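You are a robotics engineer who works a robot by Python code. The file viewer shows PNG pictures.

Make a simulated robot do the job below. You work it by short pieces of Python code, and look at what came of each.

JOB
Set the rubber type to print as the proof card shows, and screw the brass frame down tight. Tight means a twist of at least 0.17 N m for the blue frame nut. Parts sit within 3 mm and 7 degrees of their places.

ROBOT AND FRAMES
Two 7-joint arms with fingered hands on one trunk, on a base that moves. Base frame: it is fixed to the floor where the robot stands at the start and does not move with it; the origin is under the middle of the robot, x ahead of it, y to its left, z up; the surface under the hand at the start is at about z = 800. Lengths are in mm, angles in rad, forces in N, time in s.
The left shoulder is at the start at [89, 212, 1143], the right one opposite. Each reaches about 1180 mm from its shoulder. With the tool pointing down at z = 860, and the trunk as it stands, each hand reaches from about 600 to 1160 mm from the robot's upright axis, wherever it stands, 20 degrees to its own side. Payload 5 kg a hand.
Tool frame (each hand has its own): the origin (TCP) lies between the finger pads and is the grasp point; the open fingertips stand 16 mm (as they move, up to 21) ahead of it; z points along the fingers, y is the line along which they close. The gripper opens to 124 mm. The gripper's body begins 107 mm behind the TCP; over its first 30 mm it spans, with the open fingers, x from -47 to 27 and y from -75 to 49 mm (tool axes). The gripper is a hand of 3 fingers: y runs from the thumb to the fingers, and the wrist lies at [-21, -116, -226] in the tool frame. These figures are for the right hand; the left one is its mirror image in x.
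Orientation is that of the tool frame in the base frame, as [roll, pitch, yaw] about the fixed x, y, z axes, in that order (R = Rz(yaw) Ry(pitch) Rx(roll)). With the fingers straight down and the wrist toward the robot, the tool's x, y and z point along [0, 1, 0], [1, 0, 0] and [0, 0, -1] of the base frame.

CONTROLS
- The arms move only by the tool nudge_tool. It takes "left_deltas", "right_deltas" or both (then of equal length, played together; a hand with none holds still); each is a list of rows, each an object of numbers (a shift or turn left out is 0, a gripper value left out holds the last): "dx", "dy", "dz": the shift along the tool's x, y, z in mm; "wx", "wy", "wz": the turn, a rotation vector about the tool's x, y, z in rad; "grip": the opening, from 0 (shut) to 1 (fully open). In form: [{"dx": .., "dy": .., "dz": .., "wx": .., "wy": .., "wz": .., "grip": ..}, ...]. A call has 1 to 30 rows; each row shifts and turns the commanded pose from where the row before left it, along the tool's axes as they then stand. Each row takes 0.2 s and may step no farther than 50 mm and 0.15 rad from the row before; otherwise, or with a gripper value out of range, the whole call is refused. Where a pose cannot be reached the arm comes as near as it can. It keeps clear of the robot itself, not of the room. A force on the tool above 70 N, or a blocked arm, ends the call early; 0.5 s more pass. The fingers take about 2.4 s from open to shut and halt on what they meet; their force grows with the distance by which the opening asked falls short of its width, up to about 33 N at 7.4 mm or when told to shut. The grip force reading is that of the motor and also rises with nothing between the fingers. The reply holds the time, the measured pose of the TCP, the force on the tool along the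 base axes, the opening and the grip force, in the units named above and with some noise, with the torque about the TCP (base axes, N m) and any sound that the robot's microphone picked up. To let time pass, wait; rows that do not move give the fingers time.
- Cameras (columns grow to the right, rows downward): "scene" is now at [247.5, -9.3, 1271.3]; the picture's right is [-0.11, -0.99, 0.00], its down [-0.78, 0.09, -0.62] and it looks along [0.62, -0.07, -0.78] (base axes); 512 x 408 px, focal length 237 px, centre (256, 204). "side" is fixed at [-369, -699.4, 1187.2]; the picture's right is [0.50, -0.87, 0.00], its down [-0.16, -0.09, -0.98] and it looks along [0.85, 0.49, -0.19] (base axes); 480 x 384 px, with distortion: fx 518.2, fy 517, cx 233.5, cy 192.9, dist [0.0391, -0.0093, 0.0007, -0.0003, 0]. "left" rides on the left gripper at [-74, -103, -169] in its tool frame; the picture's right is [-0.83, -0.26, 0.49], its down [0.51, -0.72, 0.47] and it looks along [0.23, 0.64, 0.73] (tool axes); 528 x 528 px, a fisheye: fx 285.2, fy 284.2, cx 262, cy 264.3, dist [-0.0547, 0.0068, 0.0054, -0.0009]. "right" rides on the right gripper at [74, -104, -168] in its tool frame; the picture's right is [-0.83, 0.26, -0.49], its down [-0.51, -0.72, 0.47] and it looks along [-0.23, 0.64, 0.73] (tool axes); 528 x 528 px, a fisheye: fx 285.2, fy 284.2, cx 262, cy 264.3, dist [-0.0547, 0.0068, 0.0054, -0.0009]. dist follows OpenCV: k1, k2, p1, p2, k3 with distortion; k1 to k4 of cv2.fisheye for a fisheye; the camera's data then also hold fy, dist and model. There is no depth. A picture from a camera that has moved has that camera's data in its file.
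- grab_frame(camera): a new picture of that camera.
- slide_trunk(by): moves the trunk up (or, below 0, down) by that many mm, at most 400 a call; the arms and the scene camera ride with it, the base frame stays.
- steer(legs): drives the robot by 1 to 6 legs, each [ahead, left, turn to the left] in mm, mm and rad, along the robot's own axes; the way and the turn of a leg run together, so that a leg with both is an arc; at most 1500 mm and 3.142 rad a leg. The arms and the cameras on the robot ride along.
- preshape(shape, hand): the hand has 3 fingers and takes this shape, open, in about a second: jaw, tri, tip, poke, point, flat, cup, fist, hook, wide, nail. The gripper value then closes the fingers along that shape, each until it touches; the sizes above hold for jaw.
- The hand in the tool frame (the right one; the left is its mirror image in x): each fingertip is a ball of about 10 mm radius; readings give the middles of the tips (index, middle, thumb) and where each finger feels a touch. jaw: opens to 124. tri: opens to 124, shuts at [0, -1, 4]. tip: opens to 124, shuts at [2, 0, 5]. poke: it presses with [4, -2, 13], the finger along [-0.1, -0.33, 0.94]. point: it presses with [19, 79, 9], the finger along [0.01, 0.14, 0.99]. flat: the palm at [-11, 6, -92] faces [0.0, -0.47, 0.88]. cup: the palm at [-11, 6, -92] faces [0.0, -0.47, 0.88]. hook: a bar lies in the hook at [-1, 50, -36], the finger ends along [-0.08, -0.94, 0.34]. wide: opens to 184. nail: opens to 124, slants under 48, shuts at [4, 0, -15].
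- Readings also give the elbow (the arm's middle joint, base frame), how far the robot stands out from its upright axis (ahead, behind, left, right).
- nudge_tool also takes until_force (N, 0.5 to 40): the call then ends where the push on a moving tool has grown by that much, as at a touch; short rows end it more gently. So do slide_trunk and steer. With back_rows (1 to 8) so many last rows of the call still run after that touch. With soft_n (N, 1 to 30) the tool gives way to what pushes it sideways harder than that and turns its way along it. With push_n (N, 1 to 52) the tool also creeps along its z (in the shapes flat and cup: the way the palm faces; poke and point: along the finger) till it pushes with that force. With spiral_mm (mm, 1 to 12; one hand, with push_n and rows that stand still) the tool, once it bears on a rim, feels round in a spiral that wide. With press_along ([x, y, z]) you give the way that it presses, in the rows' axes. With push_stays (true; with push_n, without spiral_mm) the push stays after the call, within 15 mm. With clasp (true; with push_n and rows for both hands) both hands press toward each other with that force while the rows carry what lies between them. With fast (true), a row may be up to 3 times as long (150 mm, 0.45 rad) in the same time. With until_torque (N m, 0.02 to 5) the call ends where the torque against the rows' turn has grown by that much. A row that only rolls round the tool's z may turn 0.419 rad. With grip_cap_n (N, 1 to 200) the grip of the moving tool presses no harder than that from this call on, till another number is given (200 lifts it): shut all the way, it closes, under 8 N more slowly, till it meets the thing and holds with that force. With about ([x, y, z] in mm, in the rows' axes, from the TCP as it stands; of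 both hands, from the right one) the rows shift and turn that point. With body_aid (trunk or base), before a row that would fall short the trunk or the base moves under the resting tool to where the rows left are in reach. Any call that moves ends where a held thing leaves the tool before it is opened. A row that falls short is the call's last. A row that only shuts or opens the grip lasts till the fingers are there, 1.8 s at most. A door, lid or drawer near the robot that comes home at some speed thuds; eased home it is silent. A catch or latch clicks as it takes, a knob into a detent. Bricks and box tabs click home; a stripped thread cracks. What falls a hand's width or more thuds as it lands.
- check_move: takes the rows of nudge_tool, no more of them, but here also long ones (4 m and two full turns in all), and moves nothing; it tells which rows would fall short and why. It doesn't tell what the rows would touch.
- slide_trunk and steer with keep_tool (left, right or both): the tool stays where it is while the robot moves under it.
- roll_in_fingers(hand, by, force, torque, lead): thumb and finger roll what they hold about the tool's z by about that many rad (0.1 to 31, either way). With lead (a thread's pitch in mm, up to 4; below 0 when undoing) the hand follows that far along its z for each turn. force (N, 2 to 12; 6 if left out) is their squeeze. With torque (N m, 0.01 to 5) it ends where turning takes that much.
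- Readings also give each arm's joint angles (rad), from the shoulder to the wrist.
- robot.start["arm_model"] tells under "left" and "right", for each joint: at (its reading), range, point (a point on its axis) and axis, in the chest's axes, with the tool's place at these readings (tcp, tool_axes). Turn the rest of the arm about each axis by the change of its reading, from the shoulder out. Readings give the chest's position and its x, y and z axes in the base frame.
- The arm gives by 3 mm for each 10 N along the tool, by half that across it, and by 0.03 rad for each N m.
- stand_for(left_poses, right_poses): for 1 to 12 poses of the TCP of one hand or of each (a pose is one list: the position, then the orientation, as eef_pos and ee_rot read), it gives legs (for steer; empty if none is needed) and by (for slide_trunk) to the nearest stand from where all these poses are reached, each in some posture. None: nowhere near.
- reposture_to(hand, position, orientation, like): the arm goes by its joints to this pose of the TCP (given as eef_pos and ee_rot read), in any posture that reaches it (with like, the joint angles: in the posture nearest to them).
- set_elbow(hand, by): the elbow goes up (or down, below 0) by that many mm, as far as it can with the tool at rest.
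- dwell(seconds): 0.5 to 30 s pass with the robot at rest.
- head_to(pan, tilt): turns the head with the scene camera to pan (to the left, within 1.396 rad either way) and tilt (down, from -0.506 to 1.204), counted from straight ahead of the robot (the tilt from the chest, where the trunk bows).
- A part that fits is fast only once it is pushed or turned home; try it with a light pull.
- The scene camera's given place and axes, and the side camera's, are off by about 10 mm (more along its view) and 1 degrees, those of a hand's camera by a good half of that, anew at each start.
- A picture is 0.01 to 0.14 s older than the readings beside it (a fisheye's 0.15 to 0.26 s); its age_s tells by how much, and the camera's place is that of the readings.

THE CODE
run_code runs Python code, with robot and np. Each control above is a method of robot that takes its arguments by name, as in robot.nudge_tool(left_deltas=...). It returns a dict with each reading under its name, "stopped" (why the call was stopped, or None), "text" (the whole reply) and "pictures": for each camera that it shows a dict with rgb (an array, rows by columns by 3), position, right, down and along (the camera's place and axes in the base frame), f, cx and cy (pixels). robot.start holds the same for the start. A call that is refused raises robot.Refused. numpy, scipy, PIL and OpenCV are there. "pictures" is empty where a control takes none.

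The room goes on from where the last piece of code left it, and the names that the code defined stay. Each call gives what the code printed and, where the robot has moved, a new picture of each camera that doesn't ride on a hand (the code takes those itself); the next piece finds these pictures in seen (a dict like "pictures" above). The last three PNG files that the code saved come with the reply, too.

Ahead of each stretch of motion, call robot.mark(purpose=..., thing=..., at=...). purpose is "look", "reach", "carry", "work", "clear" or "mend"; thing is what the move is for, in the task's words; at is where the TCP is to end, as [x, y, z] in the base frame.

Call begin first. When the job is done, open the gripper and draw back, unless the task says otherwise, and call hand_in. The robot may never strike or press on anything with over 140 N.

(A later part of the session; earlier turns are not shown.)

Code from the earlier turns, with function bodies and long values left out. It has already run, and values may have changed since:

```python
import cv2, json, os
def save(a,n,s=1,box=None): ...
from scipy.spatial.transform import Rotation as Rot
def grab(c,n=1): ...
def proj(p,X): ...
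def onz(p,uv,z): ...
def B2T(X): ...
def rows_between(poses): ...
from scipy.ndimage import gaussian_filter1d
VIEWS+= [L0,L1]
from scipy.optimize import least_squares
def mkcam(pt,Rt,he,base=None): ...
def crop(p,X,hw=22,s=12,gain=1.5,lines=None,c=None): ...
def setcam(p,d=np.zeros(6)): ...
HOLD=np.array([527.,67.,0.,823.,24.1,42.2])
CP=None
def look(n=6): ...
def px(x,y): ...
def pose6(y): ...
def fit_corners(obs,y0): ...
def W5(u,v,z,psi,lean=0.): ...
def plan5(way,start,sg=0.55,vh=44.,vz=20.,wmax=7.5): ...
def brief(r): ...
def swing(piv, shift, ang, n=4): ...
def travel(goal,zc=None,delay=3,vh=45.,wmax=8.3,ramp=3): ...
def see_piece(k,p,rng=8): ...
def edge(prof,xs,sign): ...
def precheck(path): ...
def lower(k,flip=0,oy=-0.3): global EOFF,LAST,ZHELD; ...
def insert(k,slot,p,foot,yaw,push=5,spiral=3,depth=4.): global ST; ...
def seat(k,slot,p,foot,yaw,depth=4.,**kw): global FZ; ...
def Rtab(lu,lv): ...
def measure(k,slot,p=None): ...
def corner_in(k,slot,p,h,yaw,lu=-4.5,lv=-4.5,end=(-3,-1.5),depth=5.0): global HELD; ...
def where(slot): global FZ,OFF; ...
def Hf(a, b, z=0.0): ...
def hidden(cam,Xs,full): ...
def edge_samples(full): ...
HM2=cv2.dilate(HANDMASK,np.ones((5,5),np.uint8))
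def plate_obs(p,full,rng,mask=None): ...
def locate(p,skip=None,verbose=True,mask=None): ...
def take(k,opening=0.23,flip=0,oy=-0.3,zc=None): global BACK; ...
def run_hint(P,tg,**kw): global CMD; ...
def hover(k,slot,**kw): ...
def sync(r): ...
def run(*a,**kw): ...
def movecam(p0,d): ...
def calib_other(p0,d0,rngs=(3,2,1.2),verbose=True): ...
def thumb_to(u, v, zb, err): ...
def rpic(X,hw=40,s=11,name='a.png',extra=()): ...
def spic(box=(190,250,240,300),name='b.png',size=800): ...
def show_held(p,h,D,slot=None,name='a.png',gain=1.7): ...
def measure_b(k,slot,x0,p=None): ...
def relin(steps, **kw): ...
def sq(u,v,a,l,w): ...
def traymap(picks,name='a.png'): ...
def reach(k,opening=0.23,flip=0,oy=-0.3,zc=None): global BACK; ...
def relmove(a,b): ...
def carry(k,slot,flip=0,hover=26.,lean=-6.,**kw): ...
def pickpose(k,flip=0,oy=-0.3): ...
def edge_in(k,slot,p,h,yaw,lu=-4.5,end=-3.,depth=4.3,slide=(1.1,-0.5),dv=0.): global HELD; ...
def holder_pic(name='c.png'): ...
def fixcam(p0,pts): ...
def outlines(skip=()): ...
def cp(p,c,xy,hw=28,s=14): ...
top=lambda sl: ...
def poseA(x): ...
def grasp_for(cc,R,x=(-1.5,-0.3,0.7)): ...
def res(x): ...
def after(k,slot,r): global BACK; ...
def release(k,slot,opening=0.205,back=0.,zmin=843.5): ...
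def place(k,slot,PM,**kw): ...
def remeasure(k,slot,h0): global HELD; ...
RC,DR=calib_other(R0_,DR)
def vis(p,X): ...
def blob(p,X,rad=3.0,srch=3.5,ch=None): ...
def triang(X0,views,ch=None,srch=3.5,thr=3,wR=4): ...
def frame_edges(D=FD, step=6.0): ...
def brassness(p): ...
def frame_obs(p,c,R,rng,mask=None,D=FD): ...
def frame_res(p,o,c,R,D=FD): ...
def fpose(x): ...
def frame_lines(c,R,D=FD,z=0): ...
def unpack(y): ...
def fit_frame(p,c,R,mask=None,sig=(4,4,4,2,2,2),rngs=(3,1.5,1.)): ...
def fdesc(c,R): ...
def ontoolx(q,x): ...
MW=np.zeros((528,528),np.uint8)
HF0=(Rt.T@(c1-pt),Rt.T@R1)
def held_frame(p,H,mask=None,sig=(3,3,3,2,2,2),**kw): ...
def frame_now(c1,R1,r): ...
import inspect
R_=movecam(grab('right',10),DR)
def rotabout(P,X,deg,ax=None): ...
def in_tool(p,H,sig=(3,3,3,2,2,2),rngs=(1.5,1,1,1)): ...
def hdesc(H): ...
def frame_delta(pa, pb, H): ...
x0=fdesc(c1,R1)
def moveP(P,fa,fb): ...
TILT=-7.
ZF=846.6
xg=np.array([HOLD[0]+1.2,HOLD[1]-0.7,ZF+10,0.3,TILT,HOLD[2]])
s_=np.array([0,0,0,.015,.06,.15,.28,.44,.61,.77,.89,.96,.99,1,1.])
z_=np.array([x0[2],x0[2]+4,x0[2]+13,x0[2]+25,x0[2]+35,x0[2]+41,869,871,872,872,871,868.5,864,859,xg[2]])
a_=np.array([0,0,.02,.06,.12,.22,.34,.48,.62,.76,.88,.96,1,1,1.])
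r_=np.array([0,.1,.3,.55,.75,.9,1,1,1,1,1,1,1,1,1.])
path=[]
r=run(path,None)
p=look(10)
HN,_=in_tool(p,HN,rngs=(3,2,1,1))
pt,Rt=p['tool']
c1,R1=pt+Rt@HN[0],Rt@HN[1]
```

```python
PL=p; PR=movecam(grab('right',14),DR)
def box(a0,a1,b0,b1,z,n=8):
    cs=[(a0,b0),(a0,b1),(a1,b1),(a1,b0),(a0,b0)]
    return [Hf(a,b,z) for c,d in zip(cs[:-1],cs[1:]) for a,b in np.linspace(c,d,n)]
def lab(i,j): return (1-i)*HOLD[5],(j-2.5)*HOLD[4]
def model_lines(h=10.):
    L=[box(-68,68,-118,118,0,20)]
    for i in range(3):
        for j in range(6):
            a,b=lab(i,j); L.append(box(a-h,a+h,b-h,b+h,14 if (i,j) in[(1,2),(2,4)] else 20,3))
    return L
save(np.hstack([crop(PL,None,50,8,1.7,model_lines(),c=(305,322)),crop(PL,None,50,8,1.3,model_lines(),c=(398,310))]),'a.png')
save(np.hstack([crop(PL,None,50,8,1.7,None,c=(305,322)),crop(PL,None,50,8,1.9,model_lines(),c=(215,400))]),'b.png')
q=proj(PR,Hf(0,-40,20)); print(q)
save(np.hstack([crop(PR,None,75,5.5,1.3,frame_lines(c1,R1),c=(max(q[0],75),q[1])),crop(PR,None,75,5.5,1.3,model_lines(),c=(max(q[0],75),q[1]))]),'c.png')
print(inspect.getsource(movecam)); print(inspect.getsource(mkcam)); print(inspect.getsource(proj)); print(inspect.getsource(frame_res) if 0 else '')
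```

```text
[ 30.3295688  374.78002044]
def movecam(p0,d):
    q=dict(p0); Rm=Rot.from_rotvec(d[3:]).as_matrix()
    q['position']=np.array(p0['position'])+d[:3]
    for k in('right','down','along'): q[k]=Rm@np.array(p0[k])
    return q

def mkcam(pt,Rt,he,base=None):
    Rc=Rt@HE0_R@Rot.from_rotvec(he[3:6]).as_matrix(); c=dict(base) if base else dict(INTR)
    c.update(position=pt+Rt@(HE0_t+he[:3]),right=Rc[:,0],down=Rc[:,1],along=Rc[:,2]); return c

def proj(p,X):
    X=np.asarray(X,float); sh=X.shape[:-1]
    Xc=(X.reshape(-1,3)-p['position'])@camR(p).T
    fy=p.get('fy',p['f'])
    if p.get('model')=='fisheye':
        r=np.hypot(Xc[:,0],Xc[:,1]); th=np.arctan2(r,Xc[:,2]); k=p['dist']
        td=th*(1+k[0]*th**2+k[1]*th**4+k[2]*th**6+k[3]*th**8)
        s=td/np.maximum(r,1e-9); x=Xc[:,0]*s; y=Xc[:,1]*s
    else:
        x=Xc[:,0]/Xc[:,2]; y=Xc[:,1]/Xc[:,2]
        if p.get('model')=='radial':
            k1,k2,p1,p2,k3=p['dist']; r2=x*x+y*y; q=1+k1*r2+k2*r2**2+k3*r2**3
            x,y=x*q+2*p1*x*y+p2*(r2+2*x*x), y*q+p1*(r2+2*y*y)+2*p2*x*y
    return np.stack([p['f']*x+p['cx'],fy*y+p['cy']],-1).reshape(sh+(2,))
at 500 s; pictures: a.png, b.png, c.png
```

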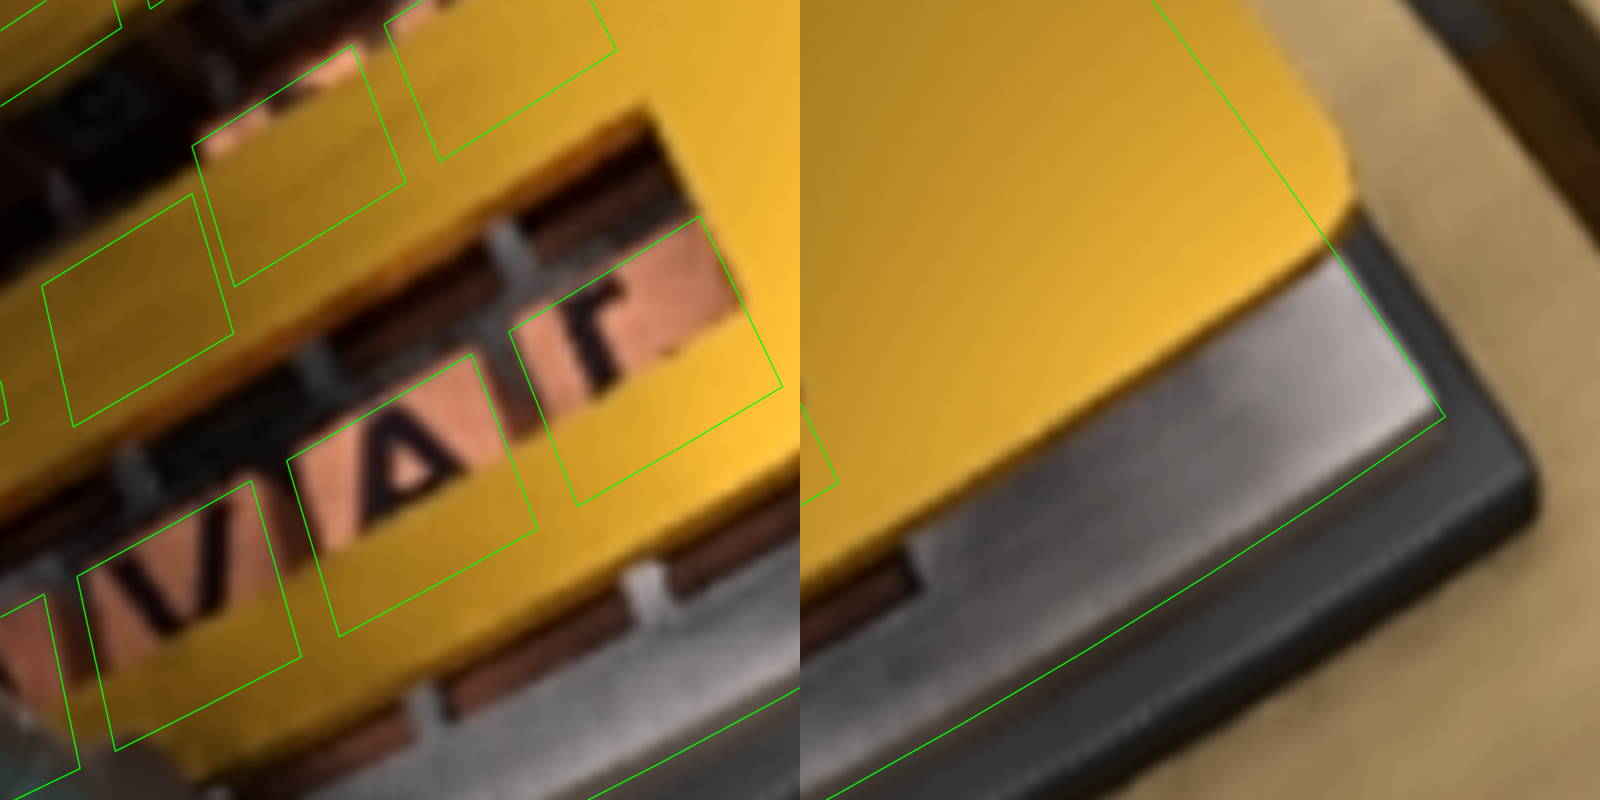

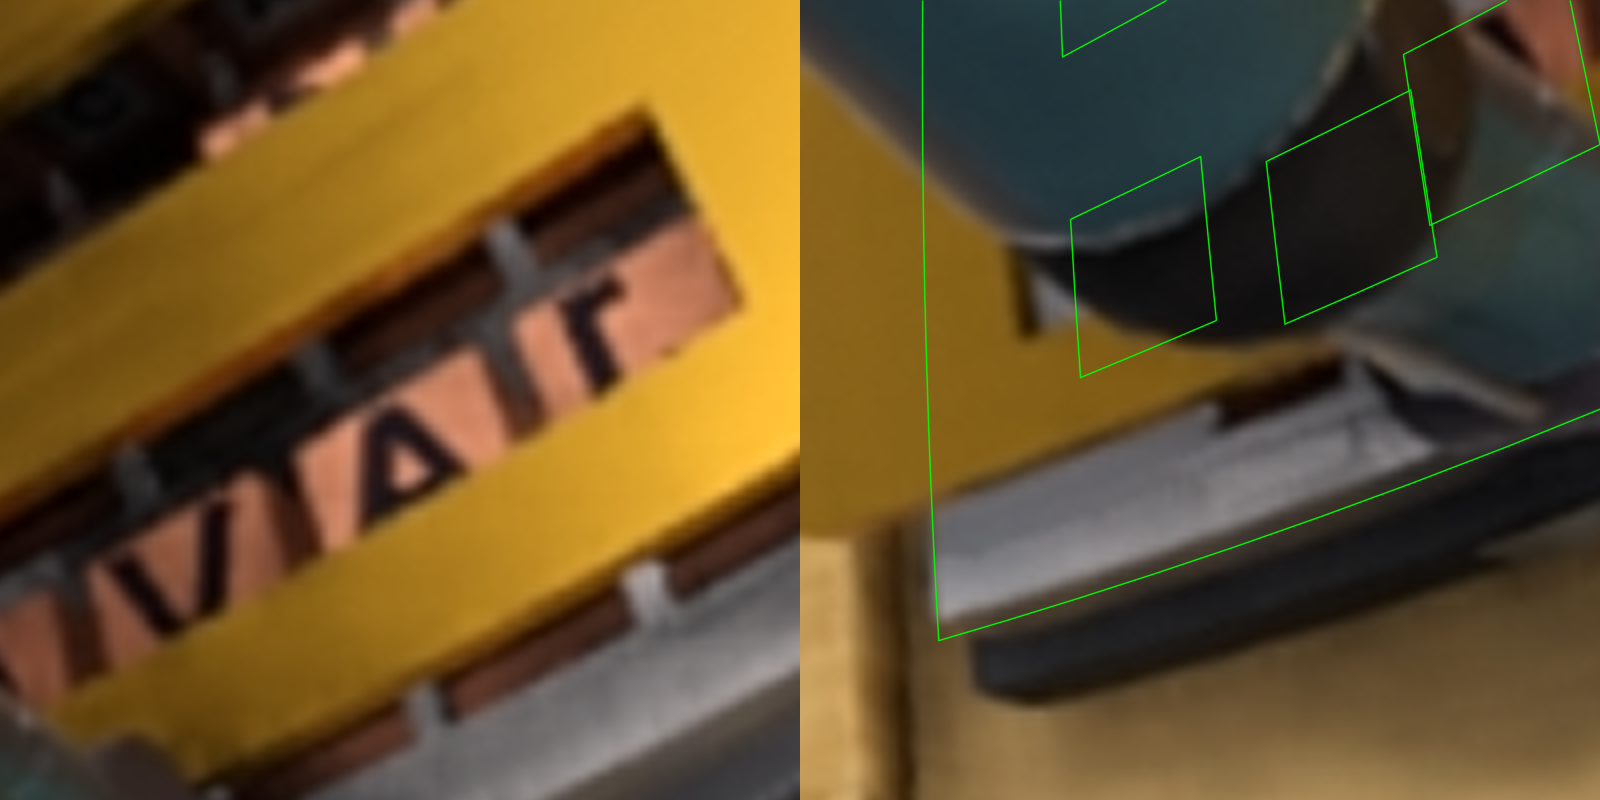

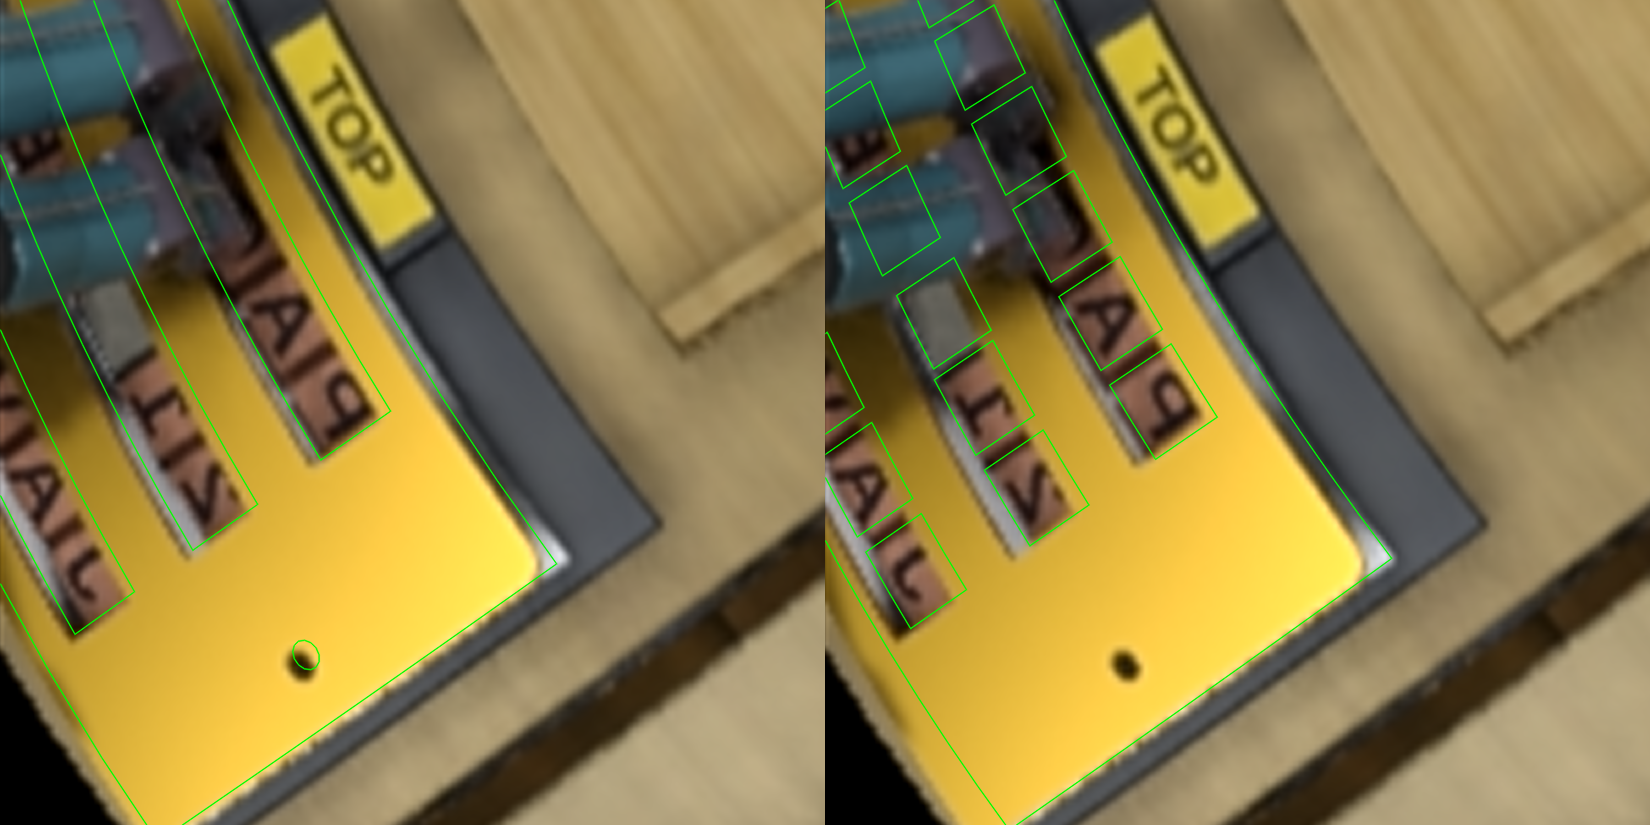

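```python
import dis
RH=Rtab(0,0); OH=Hf(0,0)
def occl_frame(cam,X,c,R,m=0.8):
    o=R.T@(cam-c); d=(X-cam)@R; hid=np.zeros(len(X),bool)
    for z in(0,-4):
        t=(z-o[2])/d[:,2]; P=o+t[:,None]*d
        ins=(np.abs(P[:,0])<65.5+m)&(np.abs(P[:,1])<118+m)&(t<1)
        sl=(np.abs(P[:,1])<71.5-m)&(np.min(np.abs(P[:,0][:,None]-np.array([-42,0,42])),1)<10.85-m)
        hid|=ins&~sl
    return hid
def occl_letters(cam,X):
    o=RH.T@(cam-OH); Y=(X-OH)@RH; d=o-Y; hid=np.zeros(len(X),bool)
    for i in range(3):
        for j in range(6):
            a,b=lab(i,j); lo=np.array([a-10.8,b-10.8,0]); hi=np.array([a+10.8,b+10.8,13.5 if (i,j) in[(1,2),(2,4)] else 19.5])
            t0=(lo-Y)/d; t1=(hi-Y)/d; tn=np.minimum(t0,t1).max(1); tf=np.maximum(t0,t1).min(1); hid|=(tf>np.maximum(tn,1e-3))
    return hid
def hsamples():
    S=[]
    for i in range(3):
        for j in range(6):
            if (i,j) in[(1,2),(2,4)]: continue
            a,b=lab(i,j)
            for s in np.arange(-7.5,7.6,1.5):
                for sg in(1,-1):
                    S.append((a+sg*10,b+s,20,sg,0,i*6+j)); S.append((a+s,b+sg*10,20,0,sg,i*6+j))
    for sg in(1,-1):
        for b in np.arange(-114,115,3.): S.append((sg*68,b,0,sg,0,-1))
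        for a in np.arange(-64,65,2.): S.append((a,sg*118,0,0,sg,-2))
    return np.array(S)
HS=hsamples()
def hpts(S,g):   # g: plate half-width change, half-length change, letter half size change, letter top change
    Y=S[:,:3].copy(); k=S[:,5]; n=np.c_[S[:,3:5],np.zeros(len(S))]
    Y+=n*np.where(k==-1,g[0],np.where(k==-2,g[1],g[2]))[:,None]; Y[k>=0,2]+=g[3]
    if len(g)>4:
        kk=k.astype(int); m=kk>=0; Y[m,0]+=g[4:22][kk[m]]; Y[m,1]+=g[22:40][kk[m]]
    return OH+Y@RH.T,n@RH.T
def edge_find(p,X,N,img,rng,thr):
    T=np.cross(N,[0,0,1.]); q=proj(p,X); t=proj(p,X+T*.1)-q; t/=np.linalg.norm(t,axis=1)[:,None]; n=np.c_[-t[:,1],t[:,0]]
    n*=np.sign(((proj(p,X+N*.1)-q)*n).sum(1))[:,None]
    ts=np.arange(-rng-1.5,rng+1.51,.125); G=q[:,None,None]+ts[None,:,None,None]*n[:,None,None]+np.array([-.7,0,.7])[None,None,:,None]*t[:,None,None]
    pr=cv2.remap(img,G[...,0].reshape(len(G),-1).astype(np.float32),G[...,1].reshape(len(G),-1).astype(np.float32),cv2.INTER_CUBIC).reshape(G.shape[:-1]).mean(2)
    g=-np.gradient(gaussian_filter1d(pr,2.5,axis=1),axis=1)*8; ok=np.zeros(len(X),bool); off=np.zeros(len(X))
    for k in range(len(X)):
        i=12+g[k,12:-12].argmax()
        if 12<i<len(ts)-13 and g[k,i]>thr:
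            w=np.clip(g[k,i-8:i+9]-.6*g[k,i],0,None); off[k]=(w*ts[i-8:i+9]).sum()/w.sum(); ok[k]=True
    return ok,q+off[:,None]*n,n
def hobs(p,g,fr,mask,rng):
    X,N=hpts(HS,g); q=proj(p,X); ok=(q.min(1)>5)&(q.max(1)<522)&(np.hypot(q[:,0]-262,q[:,1]-264)<278)
    ok[ok]&=mask[q[ok,1].astype(int),q[ok,0].astype(int)]==0
    if fr is not None: ok&=~occl_frame(p['position'],X,*fr,m=1.3)
    ok&=~occl_letters(p['position'],X)
    f=p['f32'].astype(np.float32); out=[]
    for sel,img,thr in((ok&(HS[:,5]>=0),f[...,0]-0.75*f[...,2],7),(ok&(HS[:,5]<0),f[...,2].copy(),9)):
        if sel.sum()==0: continue
        o,Q,n=edge_find(p,X[sel],N[sel],img,rng,thr); out.append((HS[sel][o],Q[o],n[o]))
    return [np.concatenate(x) for x in zip(*out)]
def teal_mask(p,dil=9):
    f=p['f32']; m=((f[...,2]>f[...,0]*1.25)&(f[...,1]>f[...,0]*1.15)).astype(np.uint8); return cv2.dilate(m,np.ones((dil,dil),np.uint8))
MR=teal_mask(PR); cv2.fillPoly(MR,[np.array([[0,280],[35,280],[45,320],[48,356],[0,362]])],1)
M0=teal_mask(R_)
o=frame_obs(PR,c1,R1,3,MR); print({k:np.shape(v) for k,v in o.items()})
def showobs(p,obs,c,hw,s,gain=1.4,lines=None):
    im=crop(p,None,hw,s,gain,lines,c=c)
    for Q,col in obs:
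        for q in Q: cv2.circle(im,tuple(np.round(((q-c+hw)*s)*16).astype(int)),24,col,-1,cv2.LINE_AA,4)
    return im
g0=np.zeros(40)
oL=hobs(PL,g0,(c1,R1),MW,3); oR=hobs(PR,g0,(c1,R1),MR,2); o0=hobs(R_,g0,None,M0,2)
print(len(oL[0]),len(oR[0]),len(o0[0]))
save(showobs(PL,[(oL[1],(0,255,0))],np.array([305,340]),135,4),'a.png')
save(np.hstack([showobs(PR,[(oR[1],(0,255,0))],np.array([70,370]),85,4.5),showobs(R_,[(o0[1],(0,255,0))],np.array([70,370]),85,4.5,1.0)]),'b.png')
```

```text
{'n': (81,), 'facing': (81,), 'Q': (81, 2), 'N': (81, 2)}
149 80 502
at 500 s; pictures: a.png, b.png
```

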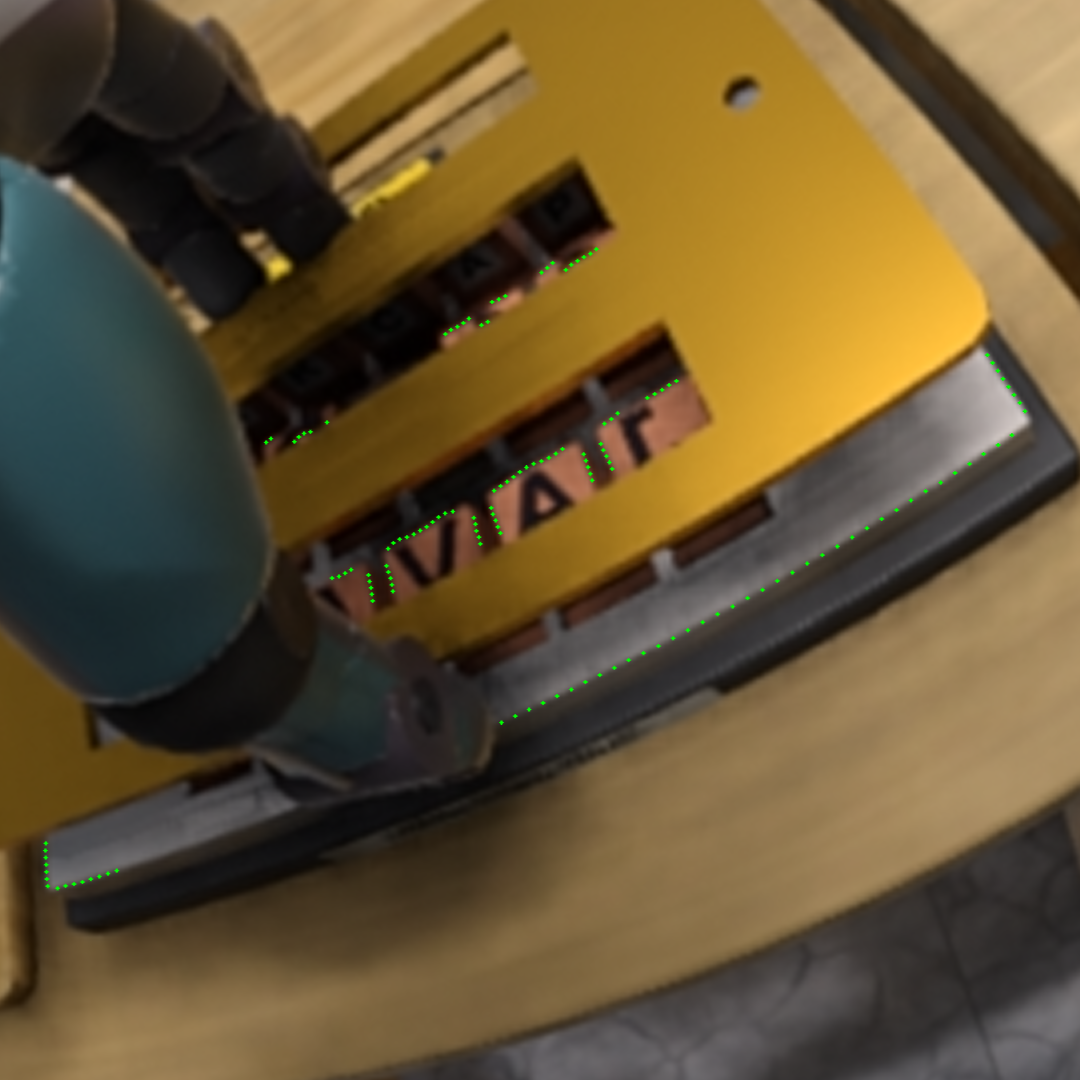

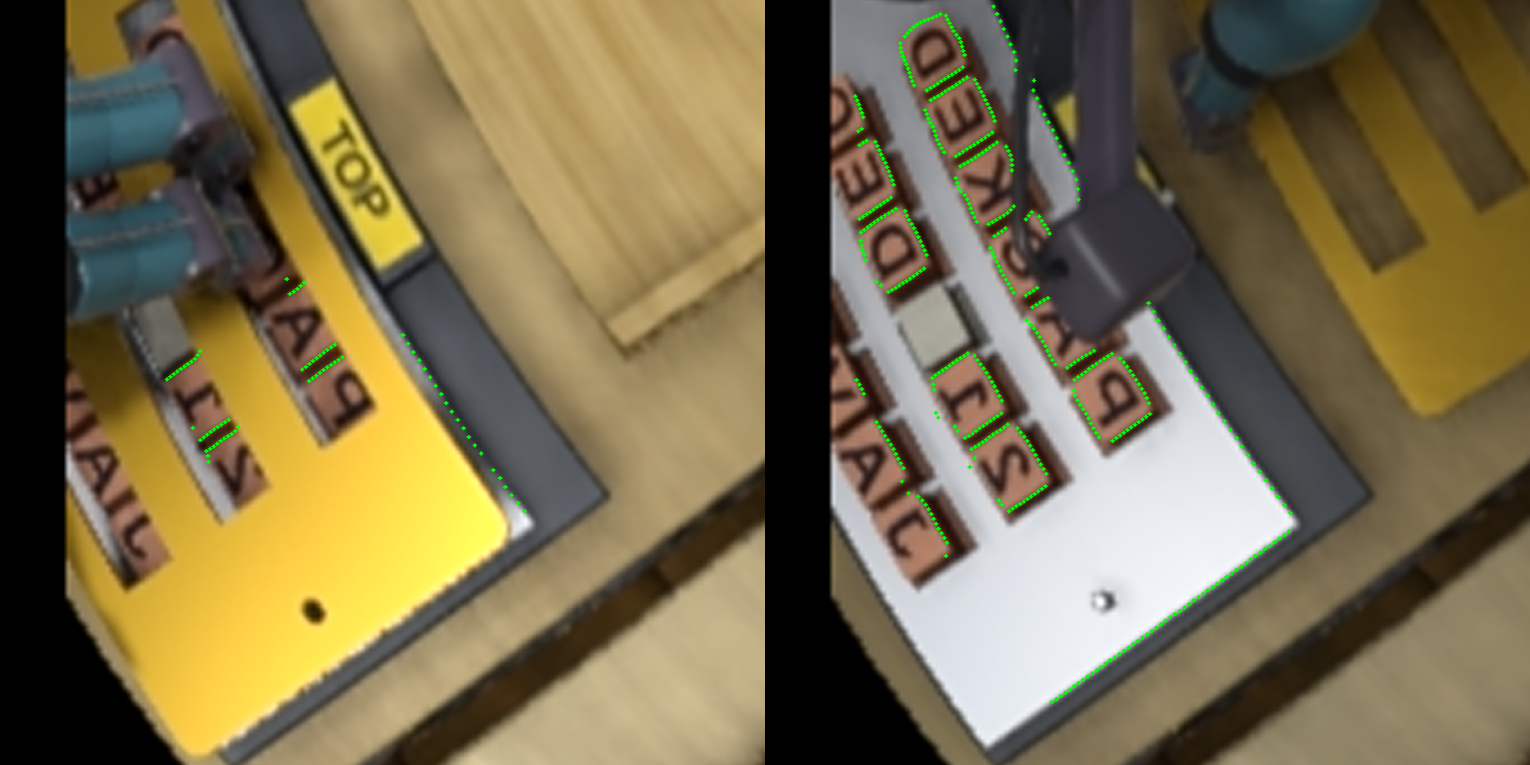

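```python
def lk_static(a,b,box):
    ga,gb=[np.clip(cv2.cvtColor(x['f32'].astype(np.float32),cv2.COLOR_RGB2GRAY),0,255) for x in(a,b)]
    out=[]
    for (x,y) in box:
        A=ga[y-7:y+8,x-7:x+8]; B=gb[y-12:y+13,x-12:x+13]; w=np.array([[1,0,5],[0,1,5]],np.float32)
        try: cc,w=cv2.findTransformECC(A,B,w,cv2.MOTION_TRANSLATION,(3,60,1e-5),None,1); out.append((x,y,w[0,2]-5,w[1,2]-5,cc))
        except Exception: pass
    return np.array(out)
print(lk_static(R_,PR,[(120,395),(40,452),(188,266),(209,291),(135,418),(250,310),(193,386)]).round(2))
print([ (i,VIEWS[i]['st']['t'],VIEWS[i]['cmd'].round()) for i in range(148,157)])
def bundle(views,fr0,g,free_g=True,verbose=True):
    # views: list of dict(p=,mask=,frame=bool,sig=(mm,deg),px=)
    n=len(views); x=np.r_[np.zeros(6*n+6),g]; sg=np.r_[2,2,1,1.5,.3*np.ones(36)]*(1 if free_g else 1e-3)
    cam=lambda k,x:movecam(views[k]['p'],x[6*k:6*k+6]*np.r_[1,1,1,[np.pi/180]*3])
    fr=lambda x:(fr0[0]+x[6*n:6*n+3],Rot.from_rotvec(np.radians(x[6*n+3:6*n+6])).as_matrix()@fr0[1])
    for rng in(2.5,1.5,1.0):
        O=[]
        for k,v in enumerate(views):
            c=cam(k,x); O.append((hobs(c,x[6*n+6:],fr(x) if v['frame'] else None,v['mask'],rng),frame_obs(c,*fr(x),rng*1.2,v['mask']) if v['frame'] else None))
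        def parts(x):
            E=[]
            for k,v in enumerate(views):
                c=cam(k,x); (S,Q,N),fo=O[k]; X,_=hpts(S,x[6*n+6:]); E.append(((proj(c,X)-Q)*N).sum(1))
                if fo is not None: E.append(frame_res(c,fo,*fr(x)))
            return E
        def res(x):
            e=np.concatenate(parts(x))/0.3
            pri=[x[6*k:6*k+6]/np.repeat(v['sig'],3) for k,v in enumerate(views)]
            for k,v in enumerate(views):
                if 'same' in v:
                    a,b=cam(k,x),cam(v['same'],x); Xs=np.array([onz(b,q,810.) for q in v['lk'][:,:2]]); pri.append(((proj(a,Xs)-v['lk'][:,:2]-v['lk'][:,2:4])/0.08).ravel())
            return np.r_[np.sign(e)*np.sqrt(np.log1p(e**2))*.6,np.concatenate(pri),x[6*n:6*n+6]/6,(x[6*n+6:]-(0 if free_g else g))/sg]
        s=least_squares(res,x); x=s.x
    f=fr(x); h=np.r_[RH.T@(f[0]-OH),Rot.from_matrix(RH.T@f[1]).as_euler('xyz',degrees=True)]
    if verbose:
        cov=np.linalg.inv(s.jac.T@s.jac); print('frame on holder',h.round(2),'+-',np.sqrt(np.diag(cov))[6*n:6*n+6].round(2),'fit',[(len(e),round(float(np.median(np.abs(e))),2)) for e in parts(x) if len(e)])
        print('   g',x[6*n+6:6*n+10].round(2),'cams',[np.r_[B2T(x[6*k:6*k+3]),x[6*k+3:6*k+6]].round(1).tolist() for k in range(n)])
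    return f,x[6*n+6:],[cam(k,x) for k in range(n)],h
VL=dict(p=PL,mask=MW,frame=True,sig=(2.,.3))
print('left only'); f,g,cams,h=bundle([VL],(c1,R1),g0)
```

```text
[[120.   395.     0.08   0.25   0.99]
 [ 40.   452.     0.31  -0.3    0.94]
 [188.   266.     0.61   0.06   0.96]
 [209.   291.     0.17   0.08   1.  ]
 [135.   418.    -0.16   0.18   1.  ]
 [250.   310.     0.12   0.03   1.  ]
 [193.   386.     0.01  -0.02   0.98]]
[(148, 447.8, array([592., 358., 857.,  15.])), (149, 450.5, array([593., 357., 833.,  15.])), (150, 454.2, array([483.,   7., 874.,   4.])), (151, 457.1, array([482.,   7., 849.,   6.])), (152, 457.1, array([482.,   7., 849.,   6.])), (153, 457.1, array([482.,   7., 849.,   6.])), (154, 458.8, array([482.,   6., 845.,   6.])), (155, 460.3, array([482.,   6., 845.,   6.])), (156, 464.2, array([732.,  61., 858.,  -1.]))]
left only
frame on holder [ 0.26 -0.17 36.13 -2.44 -6.65 -0.43] +- [0.79 0.27 0.9  0.24 0.33 0.17] fit [(128, 0.1), (131, 0.24)]
   g [-0.38 -0.1  -0.02 -1.  ] cams [[-1.0, 0.5, -0.2, -0.1, 0.1, 0.2]]
at 500 s; pictures: none, as the robot has not moved
```

```python
lk=lk_static(R_,PR,[(120,395),(209,291),(135,418),(250,310),(193,386),(160,400),(110,440),(230,300)]); lk=lk[lk[:,4]>.985]; print(lk.round(2))
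cv2.fillPoly(M0,[np.array([[18,280],[62,280],[70,345],[45,366],[22,350]])],1)
pv=VIEWS[155]; setcam(pv)
Mv=cv2.dilate(HM2.astype(np.uint8),np.ones((9,9),np.uint8))
VR0=dict(p=R_,mask=M0,frame=False,sig=(3.,.4)); VR=dict(p=PR,mask=MR,frame=True,sig=(3.,.4),same=1,lk=lk)
print('left+right'); f,g,cams,h=bundle([VL,VR0,VR],(c1,R1),g0)
pw=VIEWS[150]; setcam(pw)
print('left+right+old'); f,g,cams,h=bundle([VL,VR0,VR,dict(p=pv,mask=Mv,frame=False,sig=(2,.3))],(c1,R1),g0)
print('letters du',g[4:22].reshape(3,6).round(2),'dv',g[22:].reshape(3,6).round(2),sep='\n')
save(np.hstack([crop(cams[0],None,50,8,1.7,model_lines()+frame_lines(*f),c=(305,322)),crop(cams[2],None,60,20/3,1.3,frame_lines(*f),c=(60,385))]),'a.png')
o=hobs(cams[3],g,None,Mv,1.); save(showobs(cams[3],[(o[1],(0,255,0))],np.array([250,280]),135,4,1.1),'b.png')
```

```text
[[120.   395.     0.08   0.25   0.99]
 [209.   291.     0.17   0.08   1.  ]
 [135.   418.    -0.16   0.18   1.  ]
 [250.   310.     0.12   0.03   1.  ]
 [160.   400.    -0.67   0.73   1.  ]
 [110.   440.     0.3   -0.13   1.  ]
 [230.   300.     0.07  -0.04   0.99]]
left+right
frame on holder [-1.13 -0.84 37.71 -2.53 -6.55 -0.41] +- [0.18 0.18 0.41 0.19 0.27 0.11] fit [(115, 0.09), (130, 0.24), (191, 0.16), (139, 0.1), (67, 0.16)]
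   g [ 0.24  1.   -0.01 -0.92] cams [[-2.1, 0.1, 1.9, -0.1, 0.3, 0.1], [-2.9, -3.8, -3.3, 0.2, -0.6, 0.1], [3.8, 2.6, 2.3, -0.0, 0.7, -0.0]]
left+right+old
frame on holder [-1.15 -0.81 37.67 -2.52 -6.51 -0.4 ] +- [0.18 0.18 0.34 0.17 0.26 0.11] fit [(116, 0.09), (130, 0.22), (191, 0.16), (139, 0.1), (67, 0.15), (163, 0.07)]
   g [ 0.2   0.96  0.01 -1.01] cams [[-2.0, 0.0, 1.8, -0.1, 0.3, 0.2], [-2.8, -3.8, -3.6, 0.2, -0.6, 0.1], [3.9, 2.5, 2.1, -0.0, 0.7, -0.0], [-1.7, -0.2, -0.4, 0.2, -0.1, 0.1]]
letters du
[[-0.26 -0.02  0.    0.   -0.   -0.22]
 [ 0.09 -0.04  0.    0.14  0.1  -0.16]
 [ 0.22  0.15  0.06  0.    0.   -0.19]]
dv
[[ 0.18  0.18  0.08 -0.   -0.    0.  ]
 [ 0.06 -0.13  0.   -0.06 -0.    0.  ]
 [-0.15 -0.21 -0.07  0.07  0.    0.01]]
at 500 s; pictures: a.png, b.png
```

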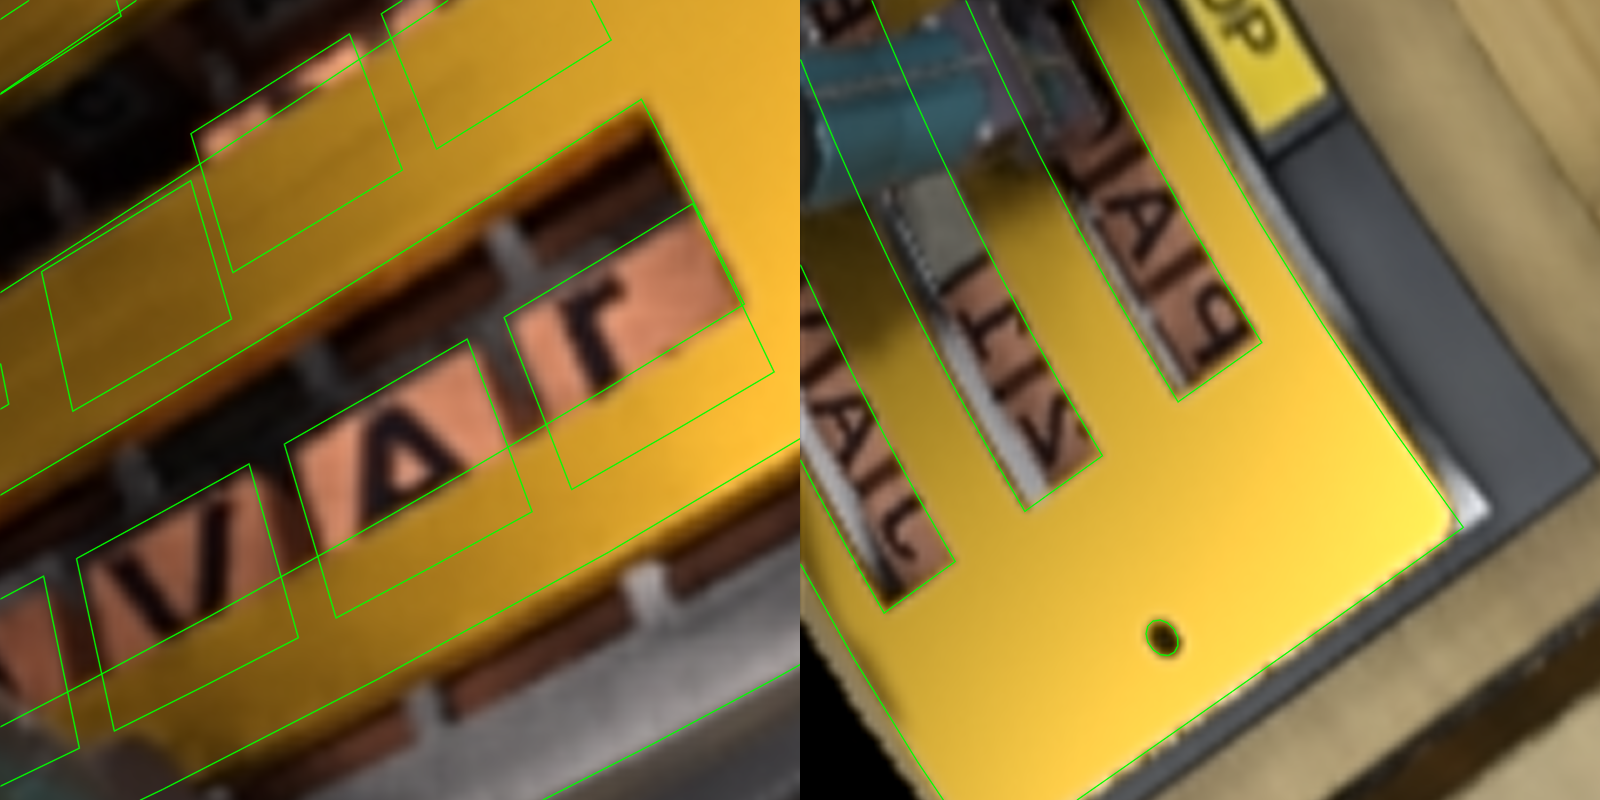

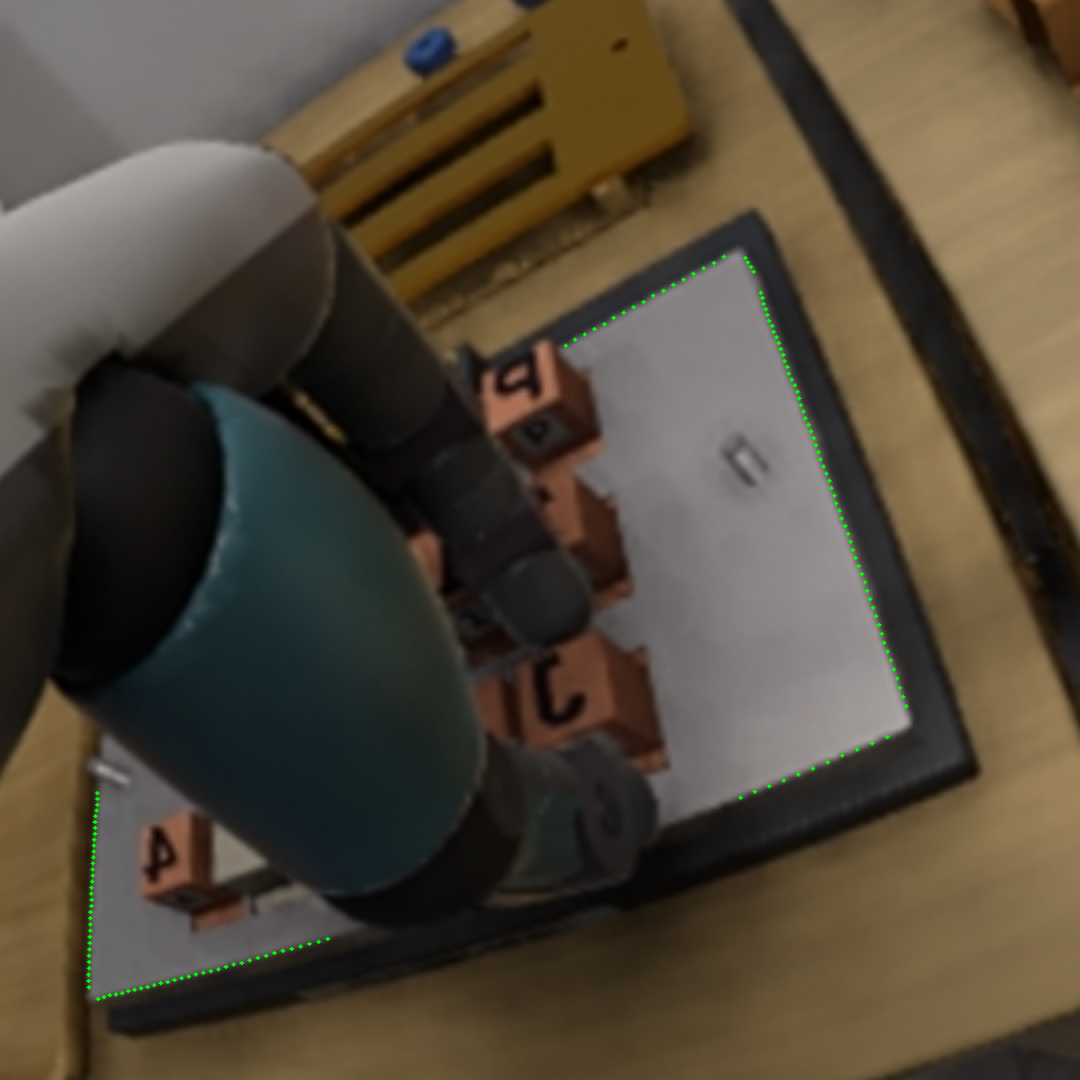

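```python
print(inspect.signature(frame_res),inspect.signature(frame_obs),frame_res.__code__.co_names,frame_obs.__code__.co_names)
def fsamples():
    S=[]  # kind,a-index,side,along
    for sg in(1,-1):
        for b in np.arange(-108,109,3.): S.append((0,0,sg,b))
        for a in np.arange(-56,57,2.): S.append((1,0,sg,a))
        for i in(-1,0,1):
            for b in np.arange(-67.5,68,2.5): S.append((2,i,sg,b))
            for a in np.arange(-8,8.1,1.3): S.append((3,i,sg,a))
    return np.array(S)
FS=fsamples()
def fpts(S,D,c,R,cam):
    k,i,sg,s=S.T; w,l,sw,sl,pit,t=D
    a=np.select([k==0,k==1,k==2,k==3],[sg*w/2,s,i*pit+sg*sw/2,i*pit+s]); b=np.select([k==0,k==1,k==2,k==3],[s,sg*l/2,s,sg*sl/2])
    n=np.c_[np.select([k==0,k==2],[sg,-sg],0),np.select([k==1,k==3],[sg,-sg],0),0*s]@R.T
    X=c+np.c_[a,b,0*s]@R.T; facing=((cam-X)*n).sum(1)/np.linalg.norm(cam-X,axis=1)
    return X,n,facing
def fobs2(p,D,c,R,mask,rng):
    X,N,fa=fpts(FS,D,c,R,p['position']); q=proj(p,X); ok=(q.min(1)>5)&(q.max(1)<522)&(np.hypot(q[:,0]-262,q[:,1]-264)<282)
    ok[ok]&=mask[q[ok,1].astype(int),q[ok,0].astype(int)]==0
    ok&=(fa<0.02)|(fa>0.35)   # silhouettes, or walls wide enough to tell from the top
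    f=p['f32'].astype(np.float32); out=[]
    for sel,img,thr in((ok&(fa<0.02),f[...,1]-1.1*f[...,2],9),(ok&(fa>0.35),f[...,1].copy(),8)):
        if sel.sum()==0: continue
        o,Q,n=edge_find(p,X[sel],N[sel],img,rng,thr); out.append((FS[sel][o],Q[o],n[o]))
    return [np.concatenate(x) for x in zip(*out)]
D0=np.array([131,236,21.7,143,42,4.])
def bundle(views,fr0,g,D,free=True,verbose=True,rngs=(2.5,1.5,1.0)):
    n=len(views); x=np.r_[np.zeros(6*n+6),D,g]; x00=np.r_[D0,np.zeros(40)] if free else np.r_[D,g]
    sg=np.r_[2,2,2,2,.05,.01,2,2,1,1.5,.3*np.ones(36)]*(1 if free else 1e-3)
    def cam(k,x):
        if 'same' in views[k]: return movecam(cam(views[k]['same'],x),x[6*k:6*k+6]*np.r_[1,1,1,[np.pi/180]*3])|{'f32':views[k]['p']['f32']}
        return movecam(views[k]['p'],x[6*k:6*k+6]*np.r_[1,1,1,[np.pi/180]*3])
    fr=lambda x:(fr0[0]+x[6*n:6*n+3],Rot.from_rotvec(np.radians(x[6*n+3:6*n+6])).as_matrix()@fr0[1])
    G=lambda x:x[6*n+12:]; DD=lambda x:x[6*n+6:6*n+12]
    for rng in rngs:
        O=[]
        for k,v in enumerate(views):
            c=cam(k,x); O.append((hobs(c,G(x),fr(x) if v['frame'] else None,v['mask'],rng),fobs2(c,DD(x),*fr(x),v['mask'],rng) if v['frame'] else None))
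        def parts(x):
            E=[]
            for k,v in enumerate(views):
                c=cam(k,x); (S,Q,N),fo=O[k]; X,_=hpts(S,G(x)); E.append(((proj(c,X)-Q)*N).sum(1))
                if fo is not None: E.append(((proj(c,fpts(fo[0],DD(x),*fr(x),c['position'])[0])-fo[1])*fo[2]).sum(1))
            return E
        def res(x):
            e=np.concatenate(parts(x))/0.3
            pri=[x[6*k:6*k+6]/np.repeat(v['sig'],3) for k,v in enumerate(views)]
            return np.r_[np.sign(e)*np.sqrt(np.log1p(e**2))*.6,np.concatenate(pri),x[6*n:6*n+6]/6,(x[6*n+6:]-x00)/sg]
        s=least_squares(res,x,x_scale='jac'); x=s.x
    f=fr(x); h=np.r_[RH.T@(f[0]-OH),Rot.from_matrix(RH.T@f[1]).as_euler('xyz',degrees=True)]
    if verbose:
        cov=np.linalg.inv(s.jac.T@s.jac); print('frame on holder',h.round(2),'+-',np.sqrt(np.diag(cov))[6*n:6*n+6].round(2),'fit',[(len(e),round(float(np.median(np.abs(e))),2)) for e in parts(x) if len(e)])
        print('   D',DD(x).round(2),'g',G(x)[:4].round(2),'cams',[np.r_[B2T(x[6*k:6*k+3]),x[6*k+3:6*k+6]].round(1).tolist() for k in range(n)])
    return dict(f=f,g=G(x),D=DD(x),cams=[cam(k,x) for k in range(n)],h=h,O=O)
VR=dict(p=PR,mask=MR,frame=True,sig=(.3,.04),same=1); VO=dict(p=pv,mask=Mv,frame=False,sig=(2,.3))
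B1=bundle([VL],(c1,R1),g0,D0)
B2=bundle([VL,VR0,VR,VO],(c1,R1),g0,D0)
c=B2['cams']; save(showobs(c[0],[(B2['O'][0][0][1],(0,255,0)),(B2['O'][0][1][1],(255,0,255))],np.array([290,310]),150,3.6),'a.png')
save(showobs(c[2],[(B2['O'][2][0][1],(0,255,0)),(B2['O'][2][1][1],(255,0,255))],np.array([70,370]),95,5.5),'b.png')
```

```text
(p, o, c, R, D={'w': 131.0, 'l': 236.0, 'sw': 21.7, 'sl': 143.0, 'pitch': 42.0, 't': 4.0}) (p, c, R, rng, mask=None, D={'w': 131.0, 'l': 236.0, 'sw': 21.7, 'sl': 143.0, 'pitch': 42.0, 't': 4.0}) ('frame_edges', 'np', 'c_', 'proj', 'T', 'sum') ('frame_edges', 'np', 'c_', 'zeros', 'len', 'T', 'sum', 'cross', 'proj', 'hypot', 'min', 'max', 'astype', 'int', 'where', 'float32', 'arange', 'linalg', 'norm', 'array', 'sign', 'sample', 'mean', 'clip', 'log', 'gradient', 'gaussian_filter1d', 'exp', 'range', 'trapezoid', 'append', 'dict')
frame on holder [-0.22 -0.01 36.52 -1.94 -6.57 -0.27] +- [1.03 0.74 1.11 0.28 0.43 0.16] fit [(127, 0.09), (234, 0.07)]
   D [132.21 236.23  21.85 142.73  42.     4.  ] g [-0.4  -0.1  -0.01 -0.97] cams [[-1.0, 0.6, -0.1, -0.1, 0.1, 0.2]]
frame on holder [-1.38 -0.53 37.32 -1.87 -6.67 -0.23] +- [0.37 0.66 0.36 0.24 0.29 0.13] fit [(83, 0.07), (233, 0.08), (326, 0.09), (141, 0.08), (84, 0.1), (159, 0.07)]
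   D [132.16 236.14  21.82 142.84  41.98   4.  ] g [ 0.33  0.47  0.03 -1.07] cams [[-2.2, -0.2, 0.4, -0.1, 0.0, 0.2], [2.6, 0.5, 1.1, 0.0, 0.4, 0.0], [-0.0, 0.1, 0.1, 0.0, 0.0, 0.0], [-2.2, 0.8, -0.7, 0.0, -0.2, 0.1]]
at 500 s; pictures: a.png, b.png
```

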